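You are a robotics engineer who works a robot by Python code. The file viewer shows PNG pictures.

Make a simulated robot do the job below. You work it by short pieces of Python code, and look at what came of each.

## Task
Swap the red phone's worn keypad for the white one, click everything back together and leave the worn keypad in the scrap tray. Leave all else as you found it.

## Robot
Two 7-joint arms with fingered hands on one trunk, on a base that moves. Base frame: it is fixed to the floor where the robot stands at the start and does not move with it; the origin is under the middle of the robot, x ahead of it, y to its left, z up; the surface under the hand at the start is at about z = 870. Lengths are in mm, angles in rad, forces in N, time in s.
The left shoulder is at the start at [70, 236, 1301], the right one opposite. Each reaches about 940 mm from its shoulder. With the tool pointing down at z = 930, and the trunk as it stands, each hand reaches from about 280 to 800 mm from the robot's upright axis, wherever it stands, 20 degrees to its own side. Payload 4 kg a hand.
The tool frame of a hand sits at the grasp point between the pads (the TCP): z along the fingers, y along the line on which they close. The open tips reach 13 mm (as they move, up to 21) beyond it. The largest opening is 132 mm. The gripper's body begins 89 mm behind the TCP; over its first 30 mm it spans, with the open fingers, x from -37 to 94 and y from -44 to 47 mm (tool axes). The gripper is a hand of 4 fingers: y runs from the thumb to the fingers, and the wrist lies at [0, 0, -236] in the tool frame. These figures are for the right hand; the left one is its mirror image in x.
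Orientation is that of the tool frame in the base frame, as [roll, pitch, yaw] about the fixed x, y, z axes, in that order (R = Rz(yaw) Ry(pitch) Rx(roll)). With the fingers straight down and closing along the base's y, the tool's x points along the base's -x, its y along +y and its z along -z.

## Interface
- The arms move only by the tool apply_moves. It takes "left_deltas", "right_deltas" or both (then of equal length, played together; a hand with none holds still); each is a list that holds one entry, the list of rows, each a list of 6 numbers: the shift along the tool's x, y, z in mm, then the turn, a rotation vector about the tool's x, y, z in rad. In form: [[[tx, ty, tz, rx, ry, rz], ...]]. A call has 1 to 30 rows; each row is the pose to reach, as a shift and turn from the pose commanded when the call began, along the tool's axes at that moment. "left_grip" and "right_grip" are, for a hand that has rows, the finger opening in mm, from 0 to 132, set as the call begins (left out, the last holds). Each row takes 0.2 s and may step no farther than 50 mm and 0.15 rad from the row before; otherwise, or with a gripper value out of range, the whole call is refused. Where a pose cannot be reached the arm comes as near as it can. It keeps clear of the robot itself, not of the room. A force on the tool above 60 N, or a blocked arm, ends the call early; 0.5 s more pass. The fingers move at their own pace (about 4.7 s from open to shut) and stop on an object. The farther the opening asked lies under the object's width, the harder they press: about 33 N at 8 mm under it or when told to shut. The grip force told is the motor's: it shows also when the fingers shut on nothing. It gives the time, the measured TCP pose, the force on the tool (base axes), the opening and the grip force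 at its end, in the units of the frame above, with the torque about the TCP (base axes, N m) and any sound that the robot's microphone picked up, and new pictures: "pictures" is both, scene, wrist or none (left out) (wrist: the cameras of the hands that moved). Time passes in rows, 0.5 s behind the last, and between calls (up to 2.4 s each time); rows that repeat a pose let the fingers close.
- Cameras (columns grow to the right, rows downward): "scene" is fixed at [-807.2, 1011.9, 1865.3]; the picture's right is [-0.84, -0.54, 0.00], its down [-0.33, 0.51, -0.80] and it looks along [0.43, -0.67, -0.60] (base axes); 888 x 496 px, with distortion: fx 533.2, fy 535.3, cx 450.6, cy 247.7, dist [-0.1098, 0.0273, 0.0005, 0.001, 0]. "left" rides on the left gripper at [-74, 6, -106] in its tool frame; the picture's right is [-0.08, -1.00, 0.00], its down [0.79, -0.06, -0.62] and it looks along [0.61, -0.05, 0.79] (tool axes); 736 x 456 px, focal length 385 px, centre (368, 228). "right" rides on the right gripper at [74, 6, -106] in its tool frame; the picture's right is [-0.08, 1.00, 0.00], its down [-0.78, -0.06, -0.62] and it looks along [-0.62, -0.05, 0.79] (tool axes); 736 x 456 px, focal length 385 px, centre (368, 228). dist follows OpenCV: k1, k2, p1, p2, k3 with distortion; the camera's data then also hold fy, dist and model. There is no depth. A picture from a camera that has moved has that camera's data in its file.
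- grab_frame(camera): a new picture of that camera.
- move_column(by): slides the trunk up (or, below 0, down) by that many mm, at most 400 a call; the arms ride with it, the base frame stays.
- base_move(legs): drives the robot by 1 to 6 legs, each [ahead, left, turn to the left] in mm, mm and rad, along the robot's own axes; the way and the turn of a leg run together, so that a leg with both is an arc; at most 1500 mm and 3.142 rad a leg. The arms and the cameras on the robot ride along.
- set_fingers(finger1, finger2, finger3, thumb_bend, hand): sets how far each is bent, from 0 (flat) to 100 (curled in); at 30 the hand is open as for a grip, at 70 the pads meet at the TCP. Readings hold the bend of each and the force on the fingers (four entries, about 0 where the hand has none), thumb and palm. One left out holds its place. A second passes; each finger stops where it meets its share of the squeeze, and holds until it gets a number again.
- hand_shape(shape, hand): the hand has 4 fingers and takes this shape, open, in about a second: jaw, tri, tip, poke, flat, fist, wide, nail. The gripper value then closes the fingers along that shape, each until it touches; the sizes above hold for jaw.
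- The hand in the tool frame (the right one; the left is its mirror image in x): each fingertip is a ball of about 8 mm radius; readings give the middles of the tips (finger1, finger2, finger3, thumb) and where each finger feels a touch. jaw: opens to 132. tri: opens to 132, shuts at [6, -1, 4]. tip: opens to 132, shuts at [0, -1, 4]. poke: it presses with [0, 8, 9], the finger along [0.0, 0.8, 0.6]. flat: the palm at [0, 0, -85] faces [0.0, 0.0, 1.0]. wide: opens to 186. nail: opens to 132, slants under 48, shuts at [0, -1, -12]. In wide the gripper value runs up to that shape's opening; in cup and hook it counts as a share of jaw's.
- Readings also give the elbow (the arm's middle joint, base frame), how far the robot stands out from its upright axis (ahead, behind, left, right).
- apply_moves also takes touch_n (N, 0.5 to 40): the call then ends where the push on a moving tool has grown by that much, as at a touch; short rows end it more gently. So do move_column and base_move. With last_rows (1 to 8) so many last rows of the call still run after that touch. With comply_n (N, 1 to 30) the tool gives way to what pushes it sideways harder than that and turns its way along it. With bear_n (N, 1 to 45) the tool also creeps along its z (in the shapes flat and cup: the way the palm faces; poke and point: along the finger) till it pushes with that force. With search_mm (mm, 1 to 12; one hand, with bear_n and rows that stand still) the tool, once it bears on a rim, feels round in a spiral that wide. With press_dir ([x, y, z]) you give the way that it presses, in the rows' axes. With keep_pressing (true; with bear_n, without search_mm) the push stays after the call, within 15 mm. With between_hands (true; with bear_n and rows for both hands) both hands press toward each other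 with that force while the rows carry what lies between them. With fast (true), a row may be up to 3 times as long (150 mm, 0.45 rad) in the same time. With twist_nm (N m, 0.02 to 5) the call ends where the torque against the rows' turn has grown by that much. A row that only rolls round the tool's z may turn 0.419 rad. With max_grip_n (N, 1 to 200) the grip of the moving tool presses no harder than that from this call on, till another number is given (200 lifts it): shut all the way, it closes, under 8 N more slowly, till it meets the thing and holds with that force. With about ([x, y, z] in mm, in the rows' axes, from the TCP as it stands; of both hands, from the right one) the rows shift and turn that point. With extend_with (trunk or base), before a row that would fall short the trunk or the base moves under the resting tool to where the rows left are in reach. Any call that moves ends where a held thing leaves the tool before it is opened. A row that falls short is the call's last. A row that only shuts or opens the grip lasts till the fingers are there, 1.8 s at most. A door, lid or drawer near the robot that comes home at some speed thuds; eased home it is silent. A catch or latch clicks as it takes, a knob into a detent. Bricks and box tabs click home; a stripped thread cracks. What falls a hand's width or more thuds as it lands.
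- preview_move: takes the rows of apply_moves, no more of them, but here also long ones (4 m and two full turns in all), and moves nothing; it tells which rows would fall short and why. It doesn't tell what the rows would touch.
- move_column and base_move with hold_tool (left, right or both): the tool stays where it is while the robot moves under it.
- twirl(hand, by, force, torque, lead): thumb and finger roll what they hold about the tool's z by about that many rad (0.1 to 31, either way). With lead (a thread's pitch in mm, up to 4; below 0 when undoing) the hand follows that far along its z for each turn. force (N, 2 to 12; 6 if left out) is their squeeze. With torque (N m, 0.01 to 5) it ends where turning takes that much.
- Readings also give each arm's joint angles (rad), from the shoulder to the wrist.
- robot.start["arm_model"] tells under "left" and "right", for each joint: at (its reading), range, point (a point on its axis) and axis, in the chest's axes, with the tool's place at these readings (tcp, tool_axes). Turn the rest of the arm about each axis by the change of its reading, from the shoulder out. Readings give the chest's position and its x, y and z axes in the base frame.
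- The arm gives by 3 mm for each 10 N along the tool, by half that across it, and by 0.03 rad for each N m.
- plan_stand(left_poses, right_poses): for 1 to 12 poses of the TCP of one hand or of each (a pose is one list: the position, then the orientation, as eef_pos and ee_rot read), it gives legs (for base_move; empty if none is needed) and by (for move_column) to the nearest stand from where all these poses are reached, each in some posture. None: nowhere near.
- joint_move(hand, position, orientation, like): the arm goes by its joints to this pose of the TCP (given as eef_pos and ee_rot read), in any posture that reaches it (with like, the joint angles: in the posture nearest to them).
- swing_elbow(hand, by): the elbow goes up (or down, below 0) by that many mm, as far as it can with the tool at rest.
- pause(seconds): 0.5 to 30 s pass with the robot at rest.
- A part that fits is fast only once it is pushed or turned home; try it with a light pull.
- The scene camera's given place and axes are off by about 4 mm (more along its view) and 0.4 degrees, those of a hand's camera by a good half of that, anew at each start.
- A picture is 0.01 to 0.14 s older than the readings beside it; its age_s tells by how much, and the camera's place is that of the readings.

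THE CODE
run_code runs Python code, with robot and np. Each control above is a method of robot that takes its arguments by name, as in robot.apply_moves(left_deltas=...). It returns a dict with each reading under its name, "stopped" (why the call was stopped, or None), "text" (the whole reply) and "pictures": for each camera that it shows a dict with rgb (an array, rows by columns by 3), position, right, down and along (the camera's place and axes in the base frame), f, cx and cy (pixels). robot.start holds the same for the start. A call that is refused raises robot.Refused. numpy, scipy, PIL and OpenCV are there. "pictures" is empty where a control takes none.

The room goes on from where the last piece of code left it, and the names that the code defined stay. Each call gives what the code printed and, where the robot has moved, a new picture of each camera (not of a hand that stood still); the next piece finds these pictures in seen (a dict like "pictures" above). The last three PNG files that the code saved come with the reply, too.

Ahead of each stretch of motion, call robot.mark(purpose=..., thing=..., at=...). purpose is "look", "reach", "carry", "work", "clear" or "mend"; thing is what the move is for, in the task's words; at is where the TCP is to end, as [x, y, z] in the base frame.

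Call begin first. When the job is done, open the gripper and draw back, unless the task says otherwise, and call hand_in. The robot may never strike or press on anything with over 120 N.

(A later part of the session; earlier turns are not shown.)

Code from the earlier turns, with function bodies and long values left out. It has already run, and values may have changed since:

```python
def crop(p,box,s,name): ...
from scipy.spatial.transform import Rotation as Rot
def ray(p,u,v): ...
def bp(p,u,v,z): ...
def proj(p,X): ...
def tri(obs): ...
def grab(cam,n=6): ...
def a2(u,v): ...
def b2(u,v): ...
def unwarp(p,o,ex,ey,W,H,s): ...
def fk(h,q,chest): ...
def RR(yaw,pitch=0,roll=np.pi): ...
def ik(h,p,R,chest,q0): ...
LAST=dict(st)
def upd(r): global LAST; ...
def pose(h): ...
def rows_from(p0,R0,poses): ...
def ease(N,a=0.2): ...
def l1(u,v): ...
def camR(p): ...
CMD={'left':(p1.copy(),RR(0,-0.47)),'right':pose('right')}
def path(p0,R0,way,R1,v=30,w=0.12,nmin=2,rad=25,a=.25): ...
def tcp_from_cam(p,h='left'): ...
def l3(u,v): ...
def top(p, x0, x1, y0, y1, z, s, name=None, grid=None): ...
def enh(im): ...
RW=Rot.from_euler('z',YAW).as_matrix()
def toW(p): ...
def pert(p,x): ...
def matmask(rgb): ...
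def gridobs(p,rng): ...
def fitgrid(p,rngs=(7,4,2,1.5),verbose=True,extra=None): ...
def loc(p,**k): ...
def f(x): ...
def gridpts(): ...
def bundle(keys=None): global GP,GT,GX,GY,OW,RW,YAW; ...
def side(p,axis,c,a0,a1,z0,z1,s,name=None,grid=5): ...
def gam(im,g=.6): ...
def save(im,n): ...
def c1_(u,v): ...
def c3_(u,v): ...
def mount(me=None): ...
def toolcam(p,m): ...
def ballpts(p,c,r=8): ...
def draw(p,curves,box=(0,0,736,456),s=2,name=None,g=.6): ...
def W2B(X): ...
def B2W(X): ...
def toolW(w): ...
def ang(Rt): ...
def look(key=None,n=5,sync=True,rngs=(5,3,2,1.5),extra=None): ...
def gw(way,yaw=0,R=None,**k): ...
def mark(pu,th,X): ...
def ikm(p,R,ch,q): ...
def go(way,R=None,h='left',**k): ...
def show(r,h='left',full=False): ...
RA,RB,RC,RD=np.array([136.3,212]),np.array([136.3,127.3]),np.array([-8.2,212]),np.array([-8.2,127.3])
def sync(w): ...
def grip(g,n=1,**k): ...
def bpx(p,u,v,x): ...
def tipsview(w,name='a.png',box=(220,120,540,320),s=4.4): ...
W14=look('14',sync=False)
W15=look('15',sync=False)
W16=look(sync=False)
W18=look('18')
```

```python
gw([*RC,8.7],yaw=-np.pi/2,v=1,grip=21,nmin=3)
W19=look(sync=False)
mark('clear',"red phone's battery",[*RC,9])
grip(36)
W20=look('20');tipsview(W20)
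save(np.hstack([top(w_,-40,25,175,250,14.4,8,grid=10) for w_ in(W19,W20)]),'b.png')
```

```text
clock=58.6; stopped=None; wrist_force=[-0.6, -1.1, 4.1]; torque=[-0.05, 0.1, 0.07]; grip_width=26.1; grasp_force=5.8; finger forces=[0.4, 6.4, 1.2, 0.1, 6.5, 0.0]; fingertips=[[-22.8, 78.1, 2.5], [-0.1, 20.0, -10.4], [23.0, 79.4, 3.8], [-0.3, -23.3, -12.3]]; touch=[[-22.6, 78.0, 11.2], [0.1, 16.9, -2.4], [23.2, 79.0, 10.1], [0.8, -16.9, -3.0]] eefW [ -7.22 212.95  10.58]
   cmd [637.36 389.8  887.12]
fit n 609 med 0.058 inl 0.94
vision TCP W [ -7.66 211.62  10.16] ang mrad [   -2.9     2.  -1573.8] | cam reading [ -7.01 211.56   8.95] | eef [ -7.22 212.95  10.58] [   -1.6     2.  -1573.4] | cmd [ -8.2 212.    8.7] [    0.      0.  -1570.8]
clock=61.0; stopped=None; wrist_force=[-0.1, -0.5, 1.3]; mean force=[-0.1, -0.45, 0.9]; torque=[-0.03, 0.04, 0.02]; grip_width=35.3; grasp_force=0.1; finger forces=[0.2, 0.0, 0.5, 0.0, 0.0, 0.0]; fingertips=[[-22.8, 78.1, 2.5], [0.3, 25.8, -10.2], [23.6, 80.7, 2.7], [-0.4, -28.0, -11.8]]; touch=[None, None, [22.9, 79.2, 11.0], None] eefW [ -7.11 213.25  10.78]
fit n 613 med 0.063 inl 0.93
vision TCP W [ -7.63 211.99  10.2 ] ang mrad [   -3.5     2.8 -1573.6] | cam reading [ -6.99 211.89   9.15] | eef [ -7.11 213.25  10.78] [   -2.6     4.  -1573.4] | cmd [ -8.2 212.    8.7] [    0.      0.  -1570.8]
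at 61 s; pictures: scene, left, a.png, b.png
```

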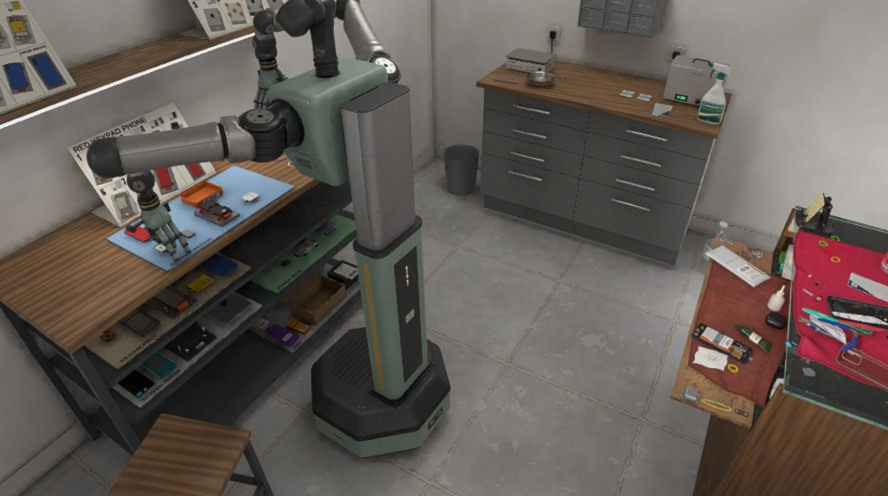

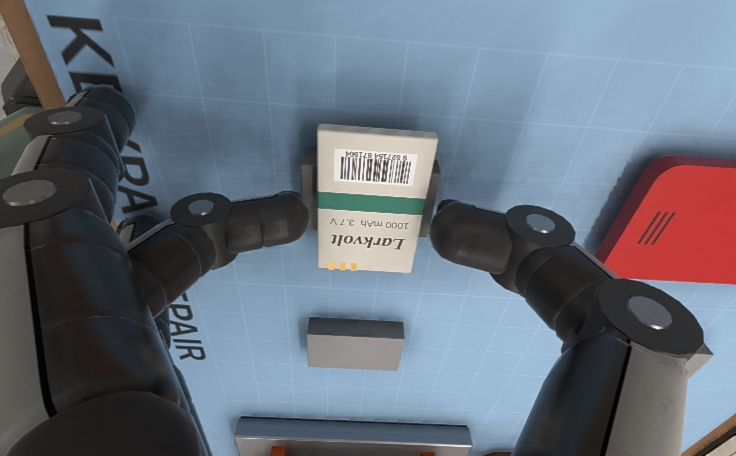

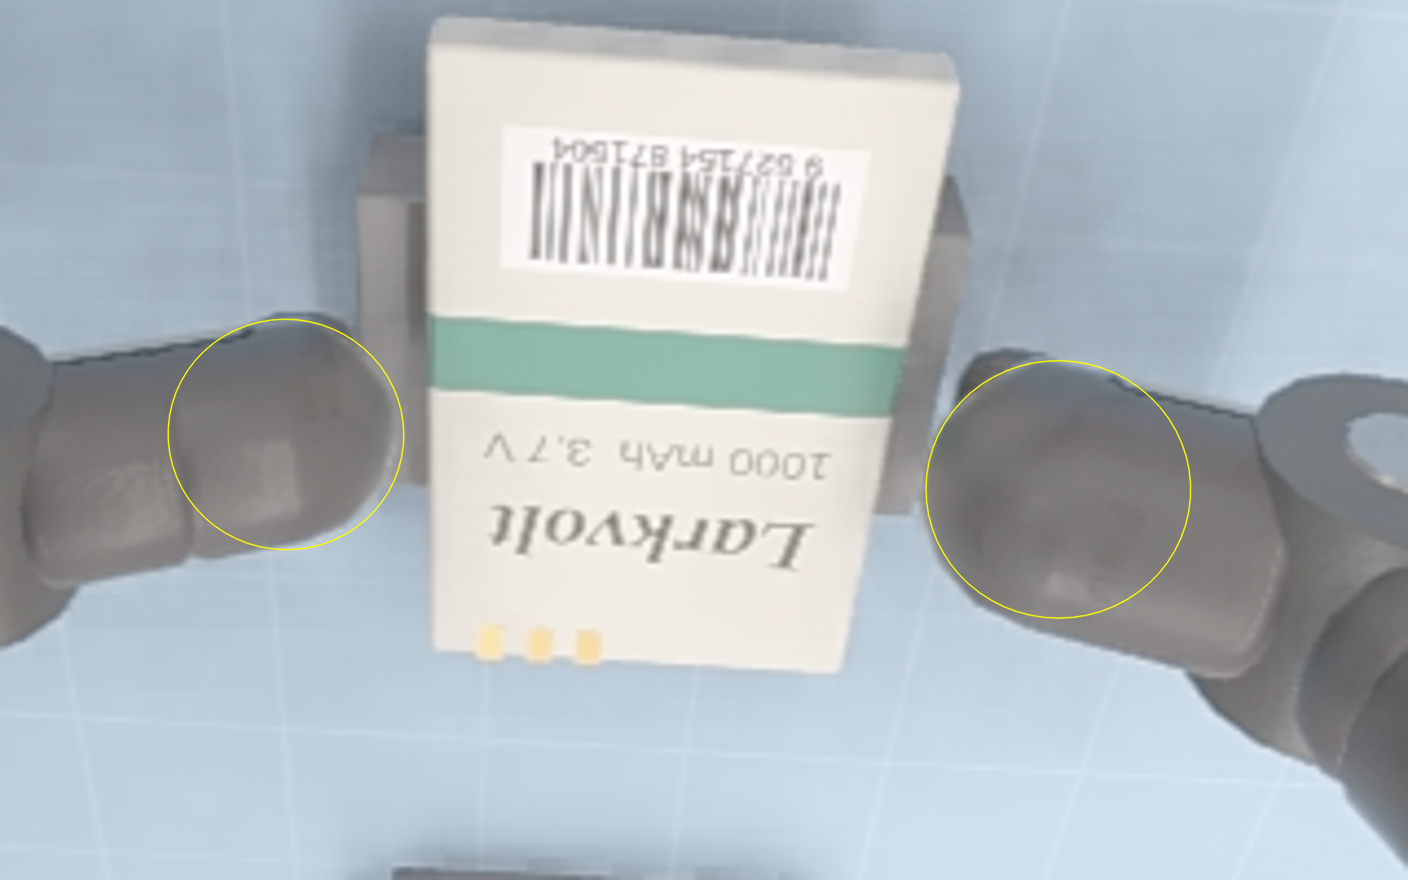

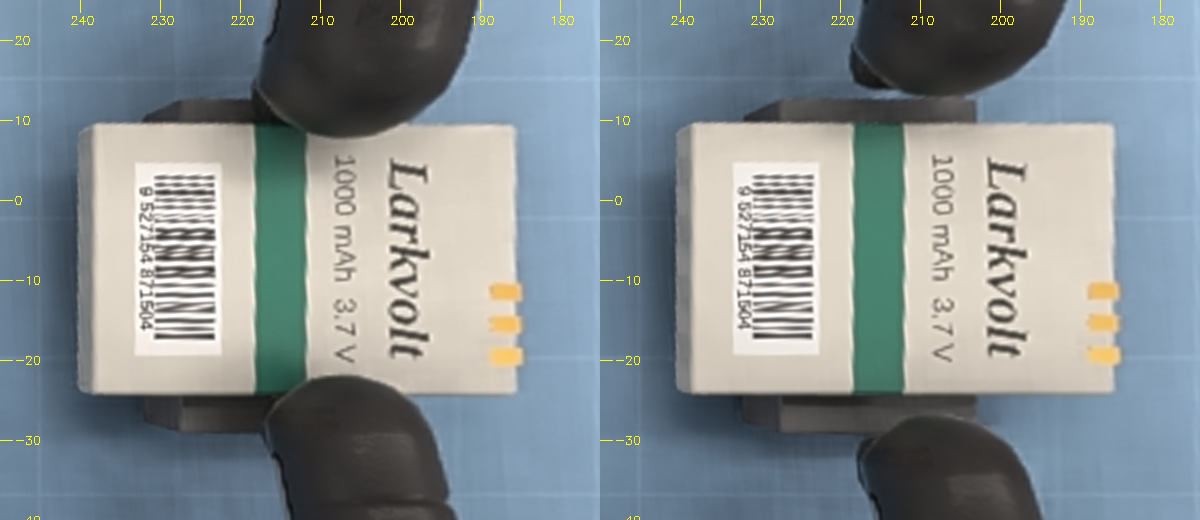

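```python
def gw2(segs,**k):
    # several legs (way,yaw,v) in one call
    p0,R0=CMD['left'];p,R=p0,R0;ps=[]
    for way,yaw,v in segs:
        if np.ndim(way)==1: way=[way]
        R1=RW@(RR(yaw) if np.ndim(yaw)==0 else yaw)
        ps+=path(p,R,[W2B(x) for x in way],R1,v,.135,1,25,.2);p,R=ps[-1]
    ps+=[ps[-1]]*k.pop('hold',1);assert len(ps)<=30,len(ps)
    if 'grip' in k:k['left_grip']=k.pop('grip')
    r=upd(robot.apply_moves(left_deltas=[rows_from(p0,R0,ps)],**k));show(r)
    CMD['left']=pose('left') if r['stopped'] else ps[-1]
    if any('out of reach' in x for x in r): CMD['left']=pose('left'); raise RuntimeError('short')
    return r
mark('reach',"red phone's frame",[3,2,41])
gw2([([*RC,32],-np.pi/2,15),([[-8,180,65],[-5,2,80]],0,30)],hold=0)
r=upd(robot.hand_shape(shape='jaw',hand='left'))
W21=look('21')
gw([[3,2,60],[3,2,41]],grip=58,nmin=10,hold=3)
W22=look('22')
save(np.hstack([gam(top(w_,-70,65,-32,37,35,8,grid=10),.45) for w_ in(W21,W22)]),'b.png')
```

```text
clock=64.7; stopped=None; wrist_force=[0.7, -0.8, 0.4]; torque=[0.01, -0.02, -0.01]; grip_width=35.7; grasp_force=0.1; finger forces=[0.0, 0.0, 0.0, 0.0, 0.0, 0.0]; fingertips=[[-23.0, 100.8, -10.7], [0.3, 25.8, -10.2], [23.1, 102.7, -12.1], [-0.4, -28.0, -11.8]] eefW [-4.99  2.03 80.48]
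fit n 784 med 0.064 inl 1.0
vision TCP W [-5.49  1.08 80.71] ang mrad [ 0.5 -5.9  2.8] | cam reading [-5.35  1.43 79.35] | eef [-4.99  2.03 80.48] [ 0.6 -5.   2.6] | cmd [-5.  2. 80.] [0. 0. 0.]
clock=68.3; stopped=None; wrist_force=[0.4, -0.3, -0.3]; mean force=[-0.4, -0.11, 0.22]; torque=[0.01, 0.0, 0.01]; grip_width=57.9; grasp_force=0.0; finger forces=[0.1, 0.0, 0.0, 0.0, 0.0, 0.0]; fingertips=[[-23.0, 37.3, 5.2], [0.6, 37.0, 4.8], [22.9, 36.4, 4.8], [0.2, -39.0, 3.9]] eefW [ 5.95  4.94 38.68]
   cmd [658.09 180.53 919.42]
fit n 515 med 0.061 inl 0.99
vision TCP W [ 5.54  4.08 39.14] ang mrad [-3.9  3.4  2.3] | cam reading [ 5.17  4.14 38.5 ] | eef [ 5.95  4.94 38.68] [-2.6  4.   3.6] | cmd [ 3.  2. 41.] [0. 0. 0.]
at 68 s; pictures: scene, left, b.png
```

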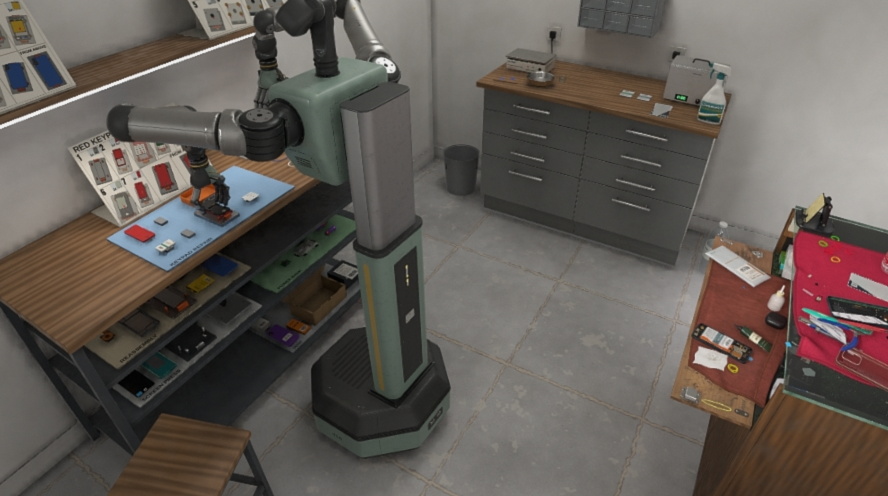

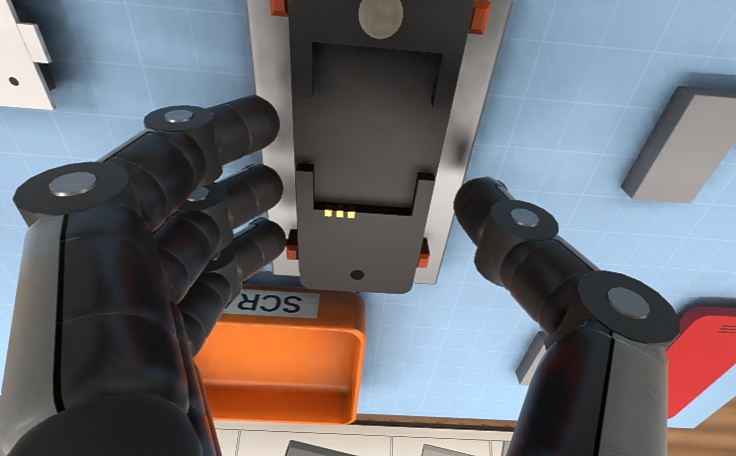

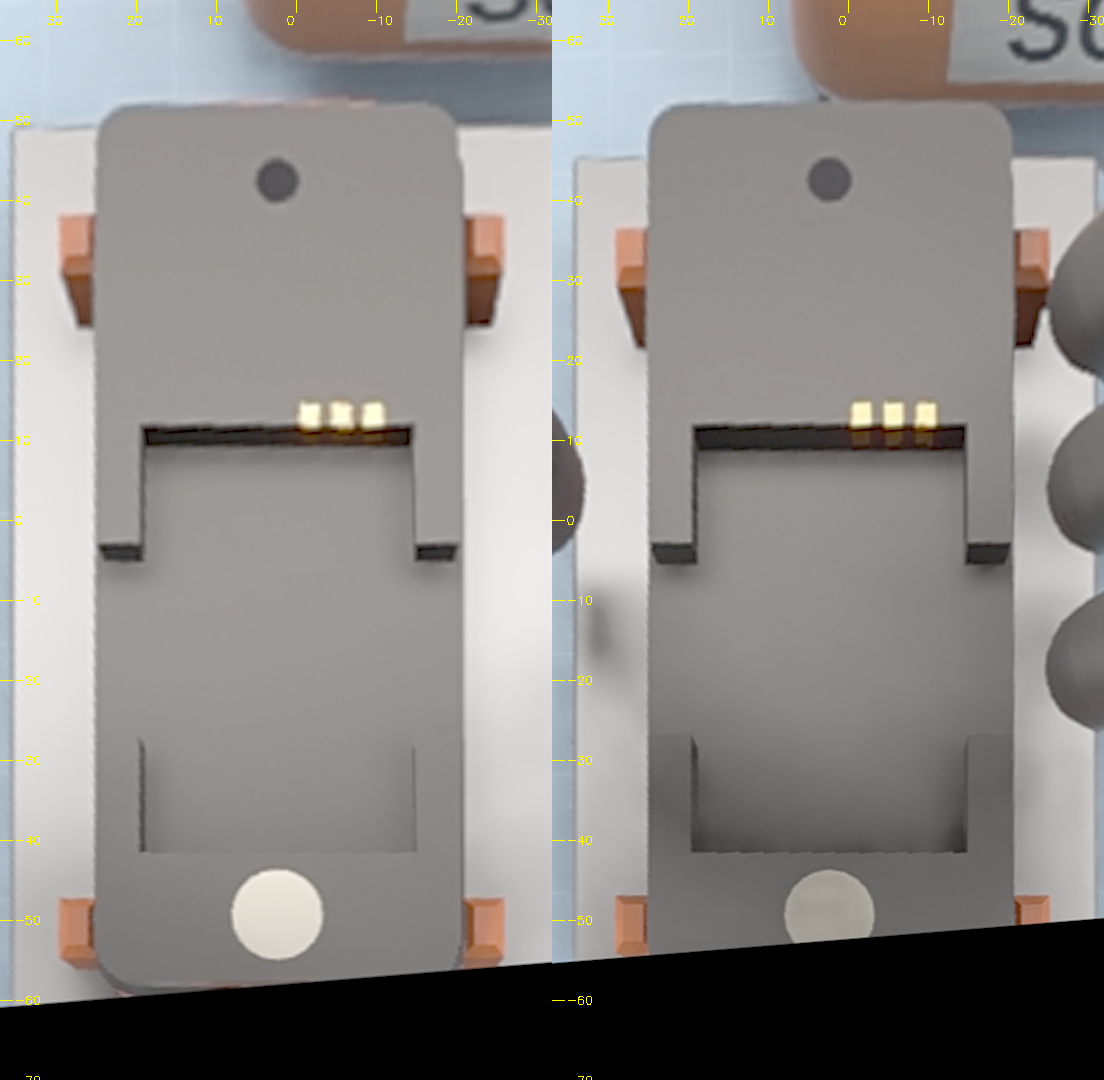

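```python
gw([2.5,2.3,40],grip=37,max_grip_n=18,nmin=1,hold=5)
W23=look('23',sync=False)
```

```text
clock=70.0; stopped=None; wrist_force=[-0.3, 1.3, 4.4]; mean force=[-0.1, 1.26, 1.15]; torque=[0.04, 0.08, -0.05]; grip_width=40.1; grasp_force=4.6; finger forces=[3.3, 2.6, 2.4, 0.1, 7.4, 0.1]; fingertips=[[-22.7, 24.5, 4.0], [0.7, 27.6, 4.6], [23.1, 27.7, 5.0], [-0.2, -29.9, 4.1]]; touch=[[-23.1, 22.2, 11.3], [0.2, 22.0, 7.0], [23.3, 21.4, 7.4], [0.2, -23.1, 6.7]] eefW [ 2.61  1.89 41.78]
   cmd [657.57 180.81 918.42]
fit n 572 med 0.066 inl 0.99
vision TCP W [ 2.34  2.32 41.71] ang mrad [ 1.  -1.4  1.3] | cam reading [ 2.47  2.03 42.28] | eef [ 2.61  1.89 41.78] [ 2.6 -1.   2.6] | cmd [ 2.5  2.3 40. ] [0. 0. 0.]
at 70 s; pictures: scene, left
```

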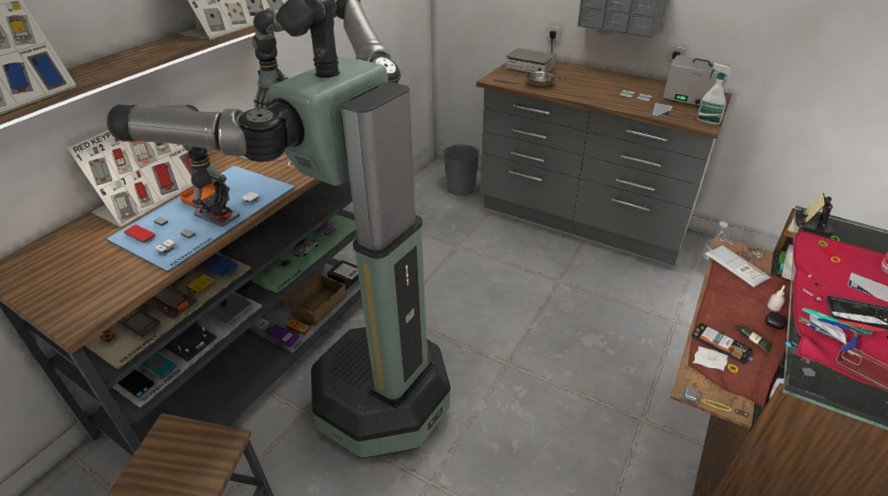

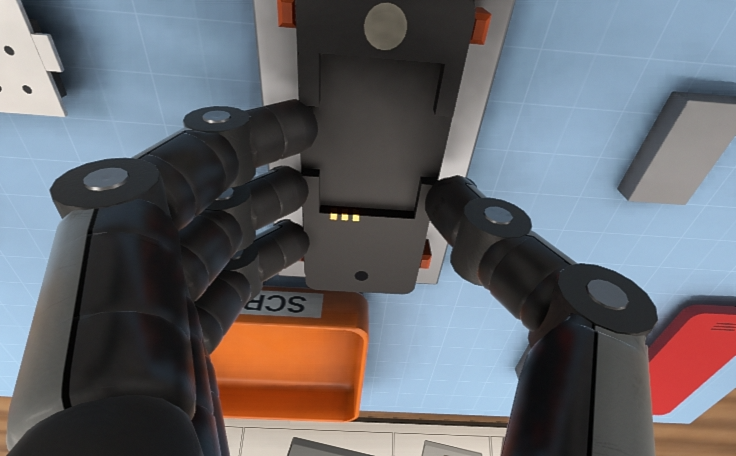

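```python
mark('mend',"red phone's frame",[2.5,2.3,39])
grip(50,n=1)
w=look()
gw([2.5,2.3,39.0],nmin=2,hold=0)
w=look()
```

```text
clock=71.6; stopped=None; wrist_force=[-0.7, -0.4, 0.0]; mean force=[-0.26, 0.38, 0.53]; torque=[-0.01, -0.03, 0.02]; grip_width=49.0; grasp_force=0.1; finger forces=[0.0, 0.1, 0.1, 0.0, 0.1, 0.1]; fingertips=[[-22.7, 32.3, 4.3], [0.1, 31.8, 5.1], [23.1, 31.7, 5.3], [0.3, -33.7, 4.2]] eefW [ 2.2   1.71 41.68]
fit n 546 med 0.065 inl 0.99
vision TCP W [ 2.7   1.59 41.91] ang mrad [ 0.2 -3.   2.1] | cam reading [ 1.74  1.48 41.62] | eef [ 2.2   1.71 41.68] [ 0.6 -2.   3.6] | cmd [ 2.5  2.3 40. ] [0. 0. 0.]
clock=72.3; stopped=None; wrist_force=[0.7, 0.6, -0.2]; torque=[0.0, 0.01, -0.01]; grip_width=49.3; grasp_force=0.0; finger forces=[0.0, 0.1, 0.1, 0.0, 0.0, 0.0]; fingertips=[[-22.7, 32.3, 4.3], [0.1, 31.8, 5.1], [23.1, 31.7, 5.3], [0.3, -33.7, 4.2]] eefW [ 1.57  1.13 37.68]
   cmd [657.57 180.81 917.42]
fit n 512 med 0.067 inl 0.99
vision TCP W [ 1.54  1.34 37.57] ang mrad [ 0.5 -2.  -6.5] | cam reading [ 2.02  0.84 36.6 ] | eef [ 1.57  1.13 37.68] [-1.6 -2.  -5.4] | cmd [ 2.5  2.3 39. ] [0. 0. 0.]
at 72 s; pictures: scene, left
```

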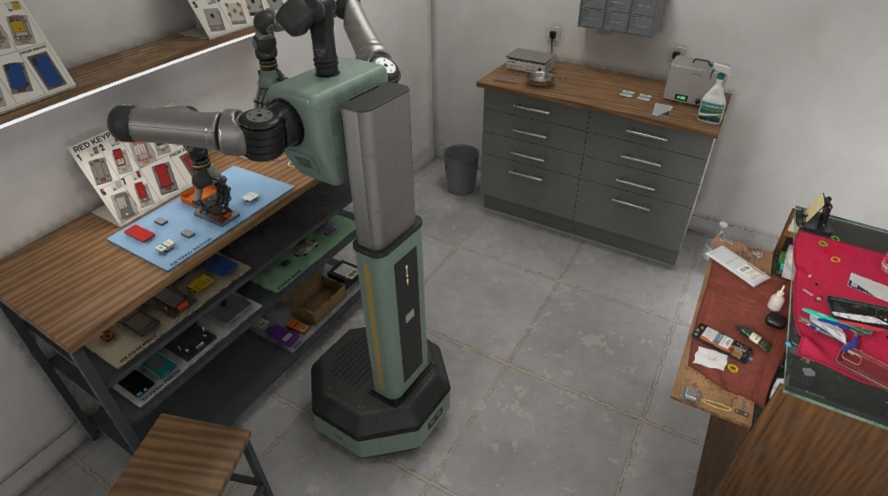

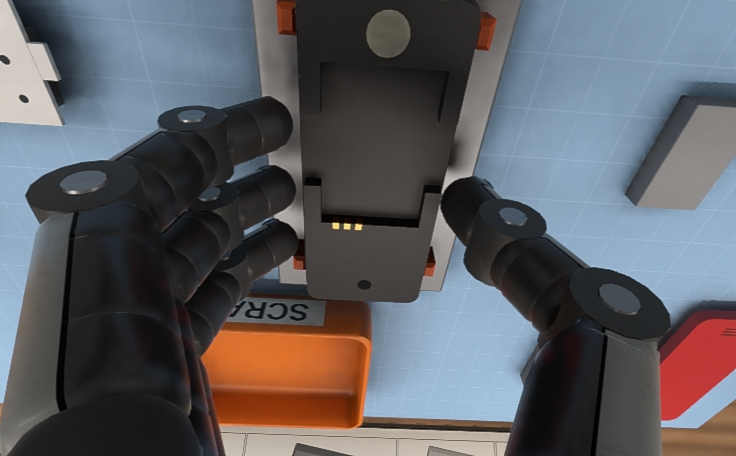

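```python
def rel(d,yaw=0,roll=0,pitch=0,**k):
    p,R=CMD['left'];d=np.atleast_2d(np.array(d,float))
    return go([p+RW@x for x in d],RW@Rot.from_euler('xyz',[roll,pitch,yaw]).as_matrix()@RW.T@R,**k)
mark('reach',"red phone's frame",[2,2.2,39])
rel([.2,.4,.4],yaw=.002,grip=34,max_grip_n=18,nmin=2,hold=4)
W23=look('23',sync=False)
```

```text
clock=73.6; stopped=None; wrist_force=[0.8, 1.0, 2.3]; mean force=[0.4, 0.01, 1.22]; torque=[-0.12, 0.05, -0.02]; grip_width=41.0; grasp_force=18.3; finger forces=[5.0, 5.7, 5.3, 0.0, 16.2, 0.1]; fingertips=[[-23.4, 27.8, 5.1], [0.0, 28.3, 4.7], [23.2, 27.3, 5.5], [1.1, -29.7, 2.7]]; touch=[[-23.8, 23.7, 9.1], [0.3, 22.5, 7.6], [23.1, 23.2, 6.0], [-0.2, -22.9, 5.1]] eefW [ 0.73  2.37 39.88]
   cmd [656.84 180.21 916.39]
fit n 540 med 0.066 inl 0.99
vision TCP W [ 1.1   2.3  38.87] ang mrad [-3.2 -1.5 -6.2] | cam reading [ 1.65  2.74 37.86] | eef [ 0.73  2.37 39.88] [-4.6 -2.  -5.4] | cmd [ 1.74  1.74 37.97] [ 0.5 -2.  -4.5]
at 74 s; pictures: scene, left
```

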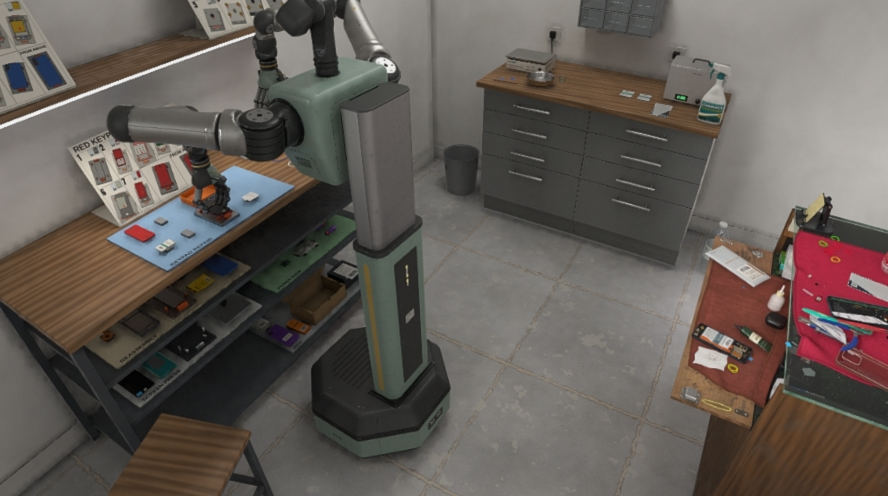

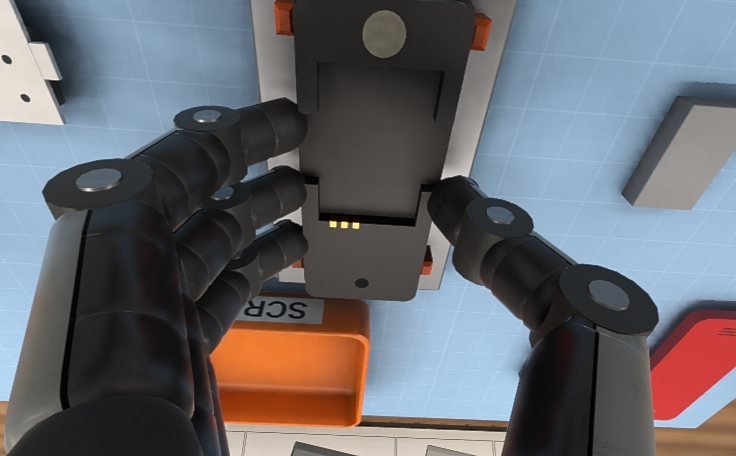

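```python
sync(W23)
mark('work',"red phone's frame",[1.1,2.3,48])
rel([0,0,9],v=1.6,hold=2,touch_n=22)
W24=look(sync=False);S=grab('scene')
crop(S,(180,185,250,235),14,'b.png')
save(gam(np.hstack([top(W23,-70,65,-32,37,35,8,grid=10),top(W24,-70,65,-32,37,35+toolW(W24)[0][2]-toolW(W23)[0][2],8,grid=10)]),.5),'a.png')
```

```text
clock=76.2; stopped=stopped in row 10 (left hand): the held thing left the tool; the commanded pose is now the measured one; wrist_force=[0.6, 0.4, 1.2]; mean force=[0.26, -0.74, 0.63]; torque=[0.01, -0.01, 0.01]; grip_width=33.4; grasp_force=0.1; finger forces=[0.1, 0.1, 0.2, 0.0, 0.1, 0.0]; fingertips=[[-23.6, 25.2, 5.4], [0.0, 25.6, 4.9], [22.7, 25.4, 4.9], [-0.2, -26.4, 2.8]] eefW [ 0.53  2.48 47.48]
   EXTRA {'stopped in row 10 (left hand)': 'the held thing left the tool; the commanded pose is now the measured one'}
   cmd [655.6 180.9 925.9]
fit n 599 med 0.066 inl 0.99
vision TCP W [ 0.12  2.3  47.61] ang mrad [-0.2 -2.2 -6.3] | cam reading [-0.17  2.38 46.35] | eef [ 0.53  2.48 47.48] [ 0.6 -2.  -5.4] | cmd [ 0.53  2.48 47.48] [ 0.6 -2.  -5.4]
at 76 s; pictures: scene, left, b.png, a.png
```

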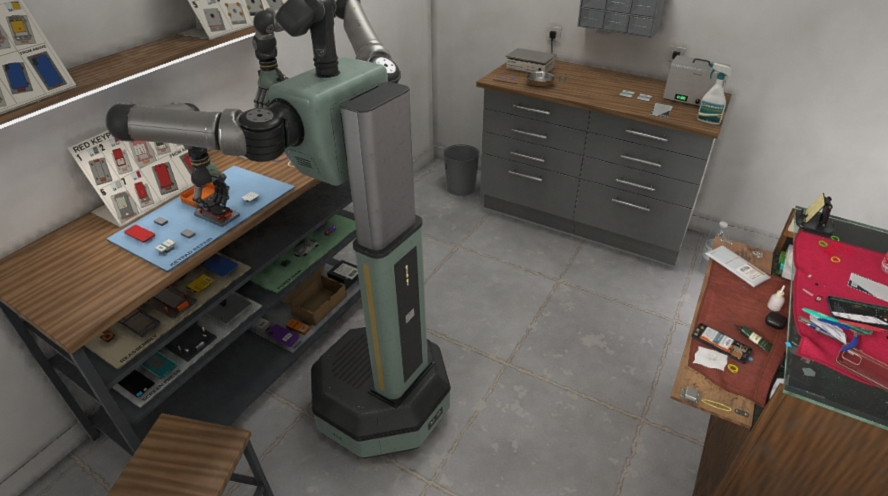

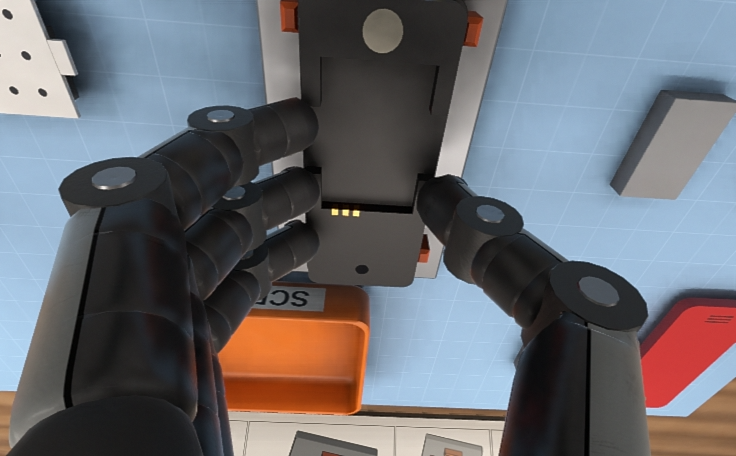

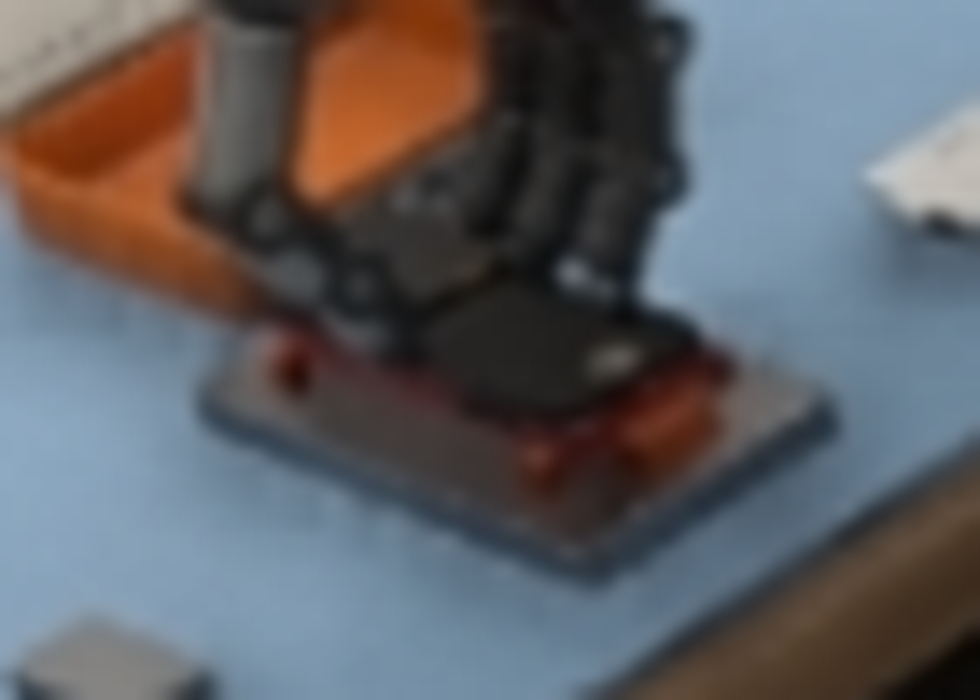

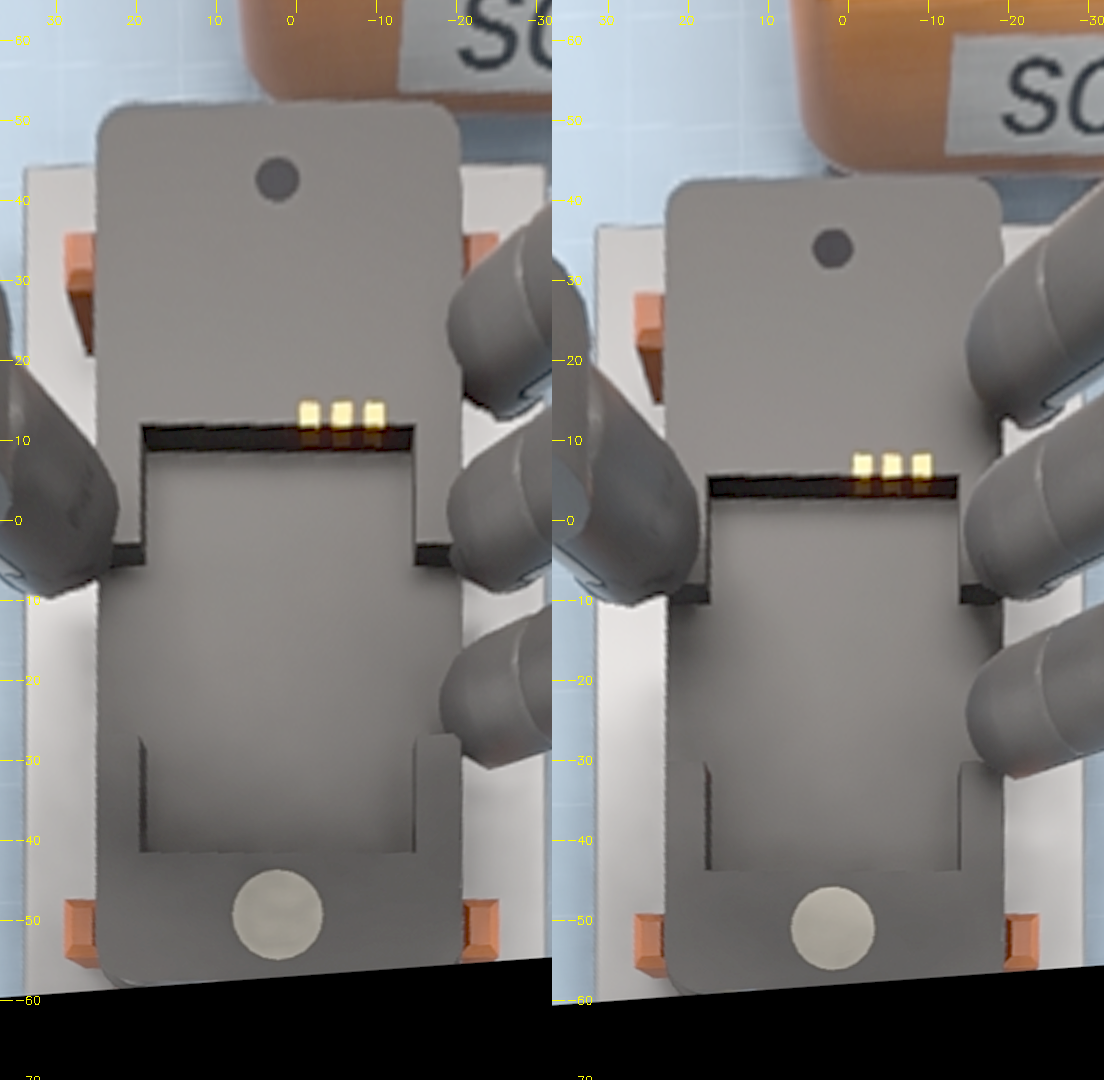

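```python
sync(W24)
def RX(a,yaw=0): return Rot.from_euler('z',yaw).as_matrix()@Rot.from_euler('x',a).as_matrix()@RR(0)
mark('mend',"red phone's frame",[3,2.3,37.5])
gw([[2,2.3,47],[3,2.3,44],[3,2.3,38.3]],R=RX(-.03),grip=54,nmin=6,hold=1)
w=look()
```

```text
clock=77.7; stopped=None; wrist_force=[0.1, -0.6, -1.5]; torque=[-0.01, -0.01, 0.0]; grip_width=53.5; grasp_force=0.0; finger forces=[0.1, 0.0, 0.0, 0.0, 0.0, 0.0]; fingertips=[[-23.4, 35.2, 5.4], [0.0, 35.0, 4.7], [23.0, 34.9, 5.1], [-0.2, -36.0, 3.4]] eefW [ 2.57  3.19 38.58]
   cmd [658.07 180.83 916.72]
fit n 518 med 0.068 inl 0.99
vision TCP W [ 2.16  2.74 38.34] ang mrad [-23.6  -2.7   2. ] | cam reading [ 3.07  3.19 37.03] | eef [ 2.57  3.19 38.58] [-22.6  -3.    2.6] | cmd [ 3.   2.3 38.3] [-30.   0.   0.]
at 78 s; pictures: scene, left
```

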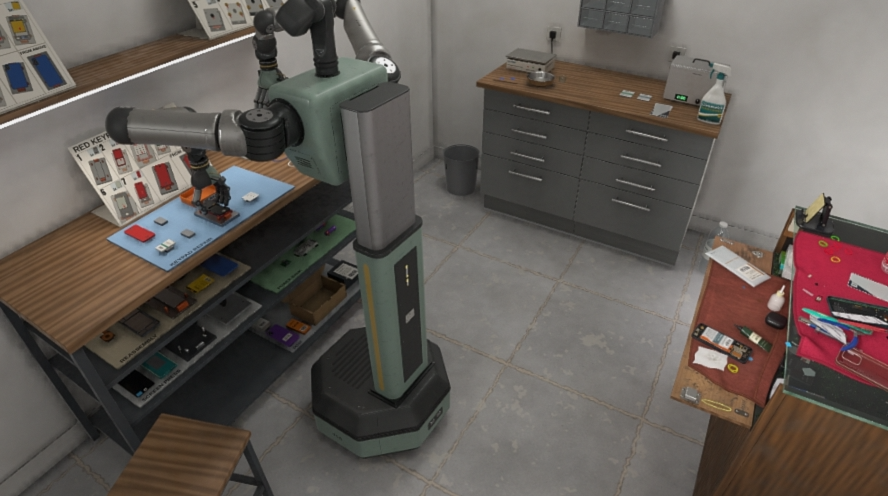

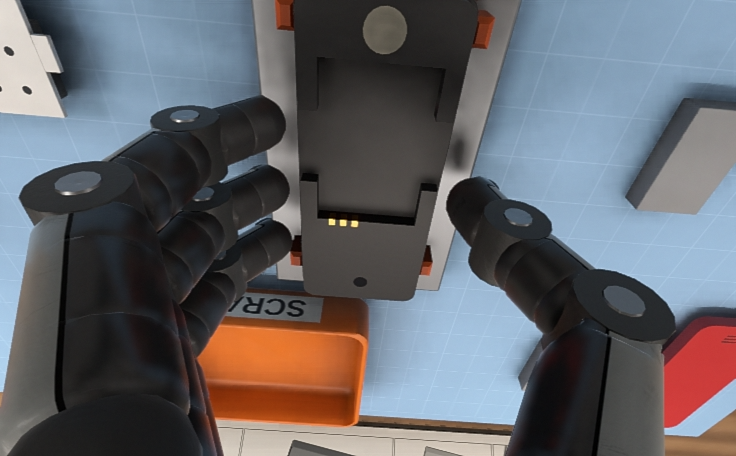

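```python
rel([0,0,-1.3],grip=20,max_grip_n=40,nmin=2,hold=4)
W25=look('25')
mark('work',"red phone's frame",[2.2,2.4,42])
rel([0,0,4],v=1.5,hold=2,touch_n=28)
W26=look(sync=False)
```

```text
clock=79.7; stopped=None; wrist_force=[-1.2, 1.7, 6.2]; mean force=[-0.95, 1.06, 5.3]; torque=[-0.12, 0.11, 0.0]; grip_width=41.0; grasp_force=33.0; finger forces=[9.1, 10.3, 10.7, 0.1, 32.0, 0.0]; fingertips=[[-23.4, 26.9, 4.9], [0.8, 27.9, 4.4], [22.6, 28.0, 5.4], [-0.3, -28.3, 3.4]]; touch=[[-22.9, 24.0, 8.7], [-0.1, 23.2, 6.8], [23.0, 22.7, 6.2], [-0.1, -23.8, 3.8]] eefW [ 2.86  2.98 38.58]
   cmd [657.22 181.23 915.46]
fit n 548 med 0.053 inl 0.99
vision TCP W [ 2.52  2.53 38.31] ang mrad [-31.6   3.6  -0.5] | cam reading [ 2.08  2.23 36.69] | eef [ 2.86  2.98 38.58] [-31.6   5.    0.6] | cmd [ 2.16  2.74 37.04] [-23.6  -2.7   2. ]
clock=81.1; stopped=None; wrist_force=[0.0, 0.0, -4.6]; mean force=[-0.73, 0.45, -4.51]; torque=[-0.03, 0.1, -0.03]; grip_width=40.2; grasp_force=33.3; finger forces=[9.7, 9.6, 9.5, 0.0, 26.7, 0.0]; fingertips=[[-23.0, 25.2, 4.4], [0.8, 27.9, 4.4], [22.6, 28.0, 5.4], [-0.3, -28.3, 3.4]]; touch=[[-23.3, 23.6, 12.0], [0.1, 22.6, 6.3], [22.6, 23.0, 5.7], [-0.4, -23.1, 5.0]] eefW [ 3.07  3.27 39.18]
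   cmd [657.58 181.04 920.73]
fit n 560 med 0.056 inl 0.99
vision TCP W [ 2.54  2.73 39.77] ang mrad [-30.4   6.   -1.2] | cam reading [ 3.47  3.32 37.77] | eef [ 3.07  3.27 39.18] [-29.6   6.    0.6] | cmd [ 2.52  2.53 42.31] [-31.6   3.6  -0.5]
at 81 s; pictures: scene, left
```

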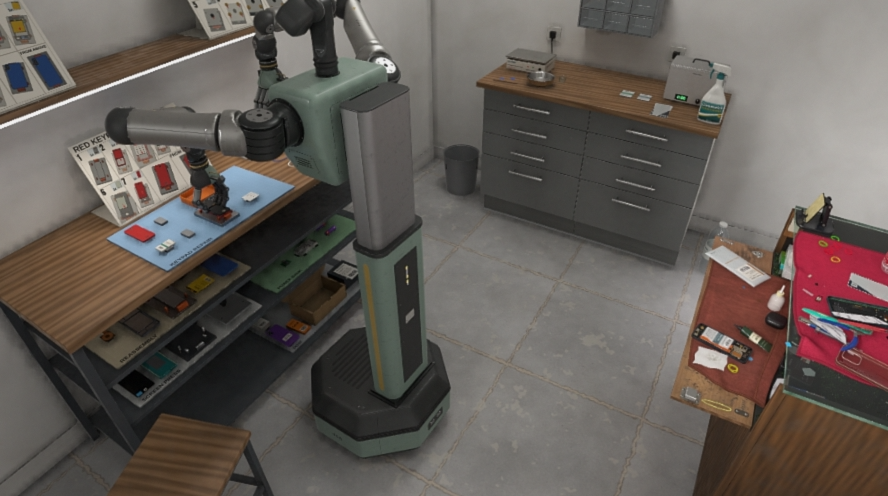

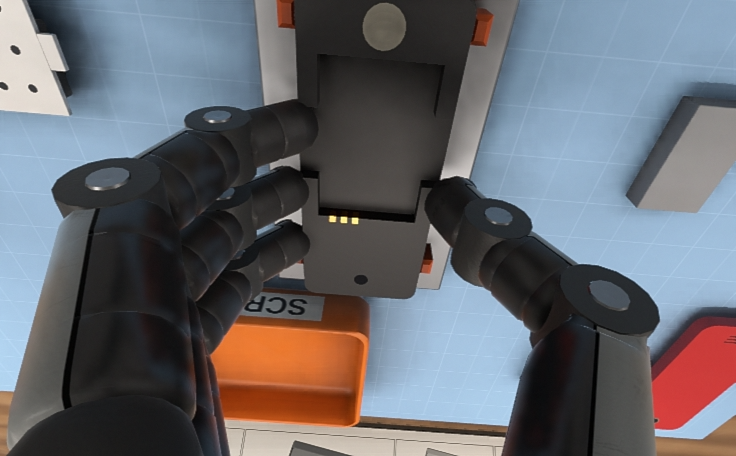

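```python
rel([0,0,2.5],v=1.5,hold=2,touch_n=24)
W27=look(sync=False)
```

```text
clock=82.3; stopped=None; wrist_force=[-1.2, 4.0, 6.0]; mean force=[-0.42, 4.07, 5.11]; torque=[-0.08, -0.11, -0.06]; grip_width=30.9; grasp_force=33.1; finger forces=[0.0, 12.3, 14.1, 0.1, 36.3, 0.1]; fingertips=[[-22.6, 8.9, 0.0], [0.1, 23.3, 4.4], [22.9, 23.6, 5.4], [-0.4, -19.0, 1.6]]; touch=[None, [0.1, 22.4, 13.7], [23.0, 23.4, 13.5], [-0.3, -21.1, 11.2]] eefW [ 3.49  3.65 45.78]
   cmd [657.58 181.04 923.23]
fit n 656 med 0.065 inl 0.99
vision TCP W [ 3.59  3.64 45.77] ang mrad [-30.6  -3.8  -2.2] | cam reading [ 4.39  4.08 45.81] | eef [ 3.49  3.65 45.78] [-30.6  -4.   -2.4] | cmd [ 2.52  2.53 44.81] [-31.6   3.6  -0.5]
at 82 s; pictures: scene, left
```

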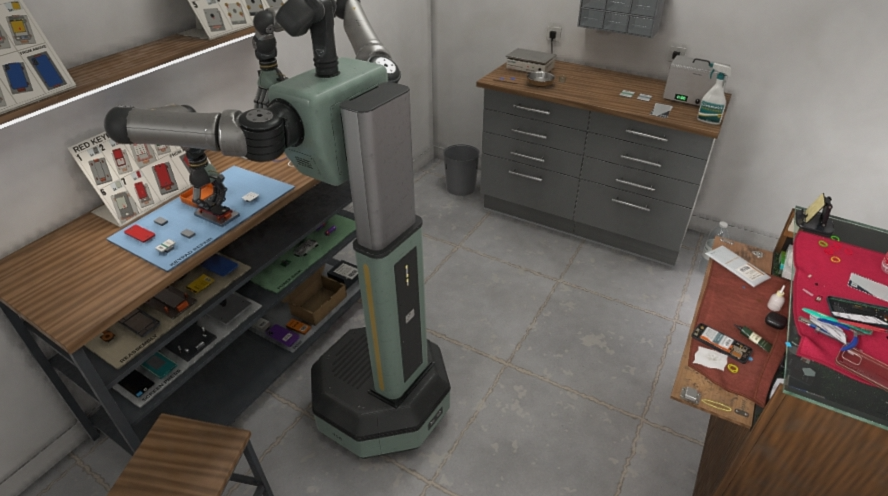

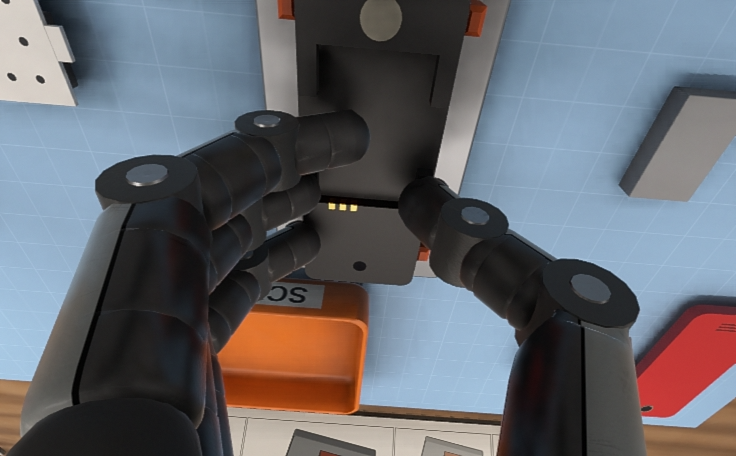

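```python
mark('mend',"red phone's frame",[1,2.4,38])
grip(52)
w=look()
gw([1,2.4,62],v=15)
r=upd(robot.hand_shape(shape='nail',hand='left'))
ps=[(W2B([1,2.4,z]),RW@RR(0)) for z in [62,61.5,61,60.5,60,59.5,59,58.5,58,57.5,57,56.5,56,55.5,55,54,53,50,46,42,39,38,38]]
r=upd(robot.apply_moves(left_deltas=[rows_from(*CMD['left'],ps)],left_grip=46,max_grip_n=28));show(r);CMD['left']=ps[-1]
w=look();tipsview(w)
```

```text
clock=84.3; stopped=None; wrist_force=[0.0, 0.5, 0.4]; mean force=[-0.86, 0.57, -0.38]; torque=[-0.04, -0.01, 0.02]; grip_width=52.7; grasp_force=0.0; finger forces=[0.1, 0.1, 0.0, 0.0, 0.0, 0.0]; fingertips=[[-22.9, 33.1, 5.7], [-0.2, 33.3, 5.7], [22.8, 34.8, 5.2], [0.1, -35.3, 4.8]] eefW [ 3.77  5.34 45.48]
fit n 554 med 0.06 inl 0.99
vision TCP W [ 3.89  3.94 46.32] ang mrad [-30.4  -3.1  -2.4] | cam reading [ 4.75  3.57 46.59] | eef [ 3.77  5.34 45.48] [-30.6  -4.   -2.4] | cmd [ 2.52  2.53 44.81] [-31.6   3.6  -0.5]
clock=85.1; stopped=None; wrist_force=[0.4, -0.3, -0.7]; torque=[-0.01, -0.01, 0.02]; grip_width=52.3; grasp_force=0.0; finger forces=[0.0, 0.0, 0.0, 0.0, 0.0, 0.0]; fingertips=[[-22.9, 33.1, 5.7], [-0.2, 33.3, 5.7], [22.8, 34.8, 5.2], [0.2, -36.0, 2.7]] eefW [ 0.69  1.58 59.58]
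   cmd [656.07 180.84 940.42]
clock=92.8; stopped=None; wrist_force=[0.2, -0.6, 0.6]; torque=[0.01, -0.03, 0.0]; grip_width=43.0; grasp_force=0.0; finger forces=[0.1, 0.0, 0.0, 0.1, 0.1, 0.1]; fingertips=[[-21.6, 102.2, -12.3], [0.0, 29.5, -11.0], [22.8, 102.8, -13.0], [0.4, -32.3, -12.4]] eefW [ 0.93  0.26 33.78]
fit n 568 med 0.063 inl 0.99
vision TCP W [ 0.89  0.4  34.73] ang mrad [ 2.9  3.3 -1.4] | cam reading [ 0.42  0.74 34.72] | eef [ 0.93  0.26 33.78] [ 3.6  4.  -0.4] | cmd [ 1.   2.4 38. ] [0. 0. 0.]
at 93 s; pictures: scene, left, a.png
```

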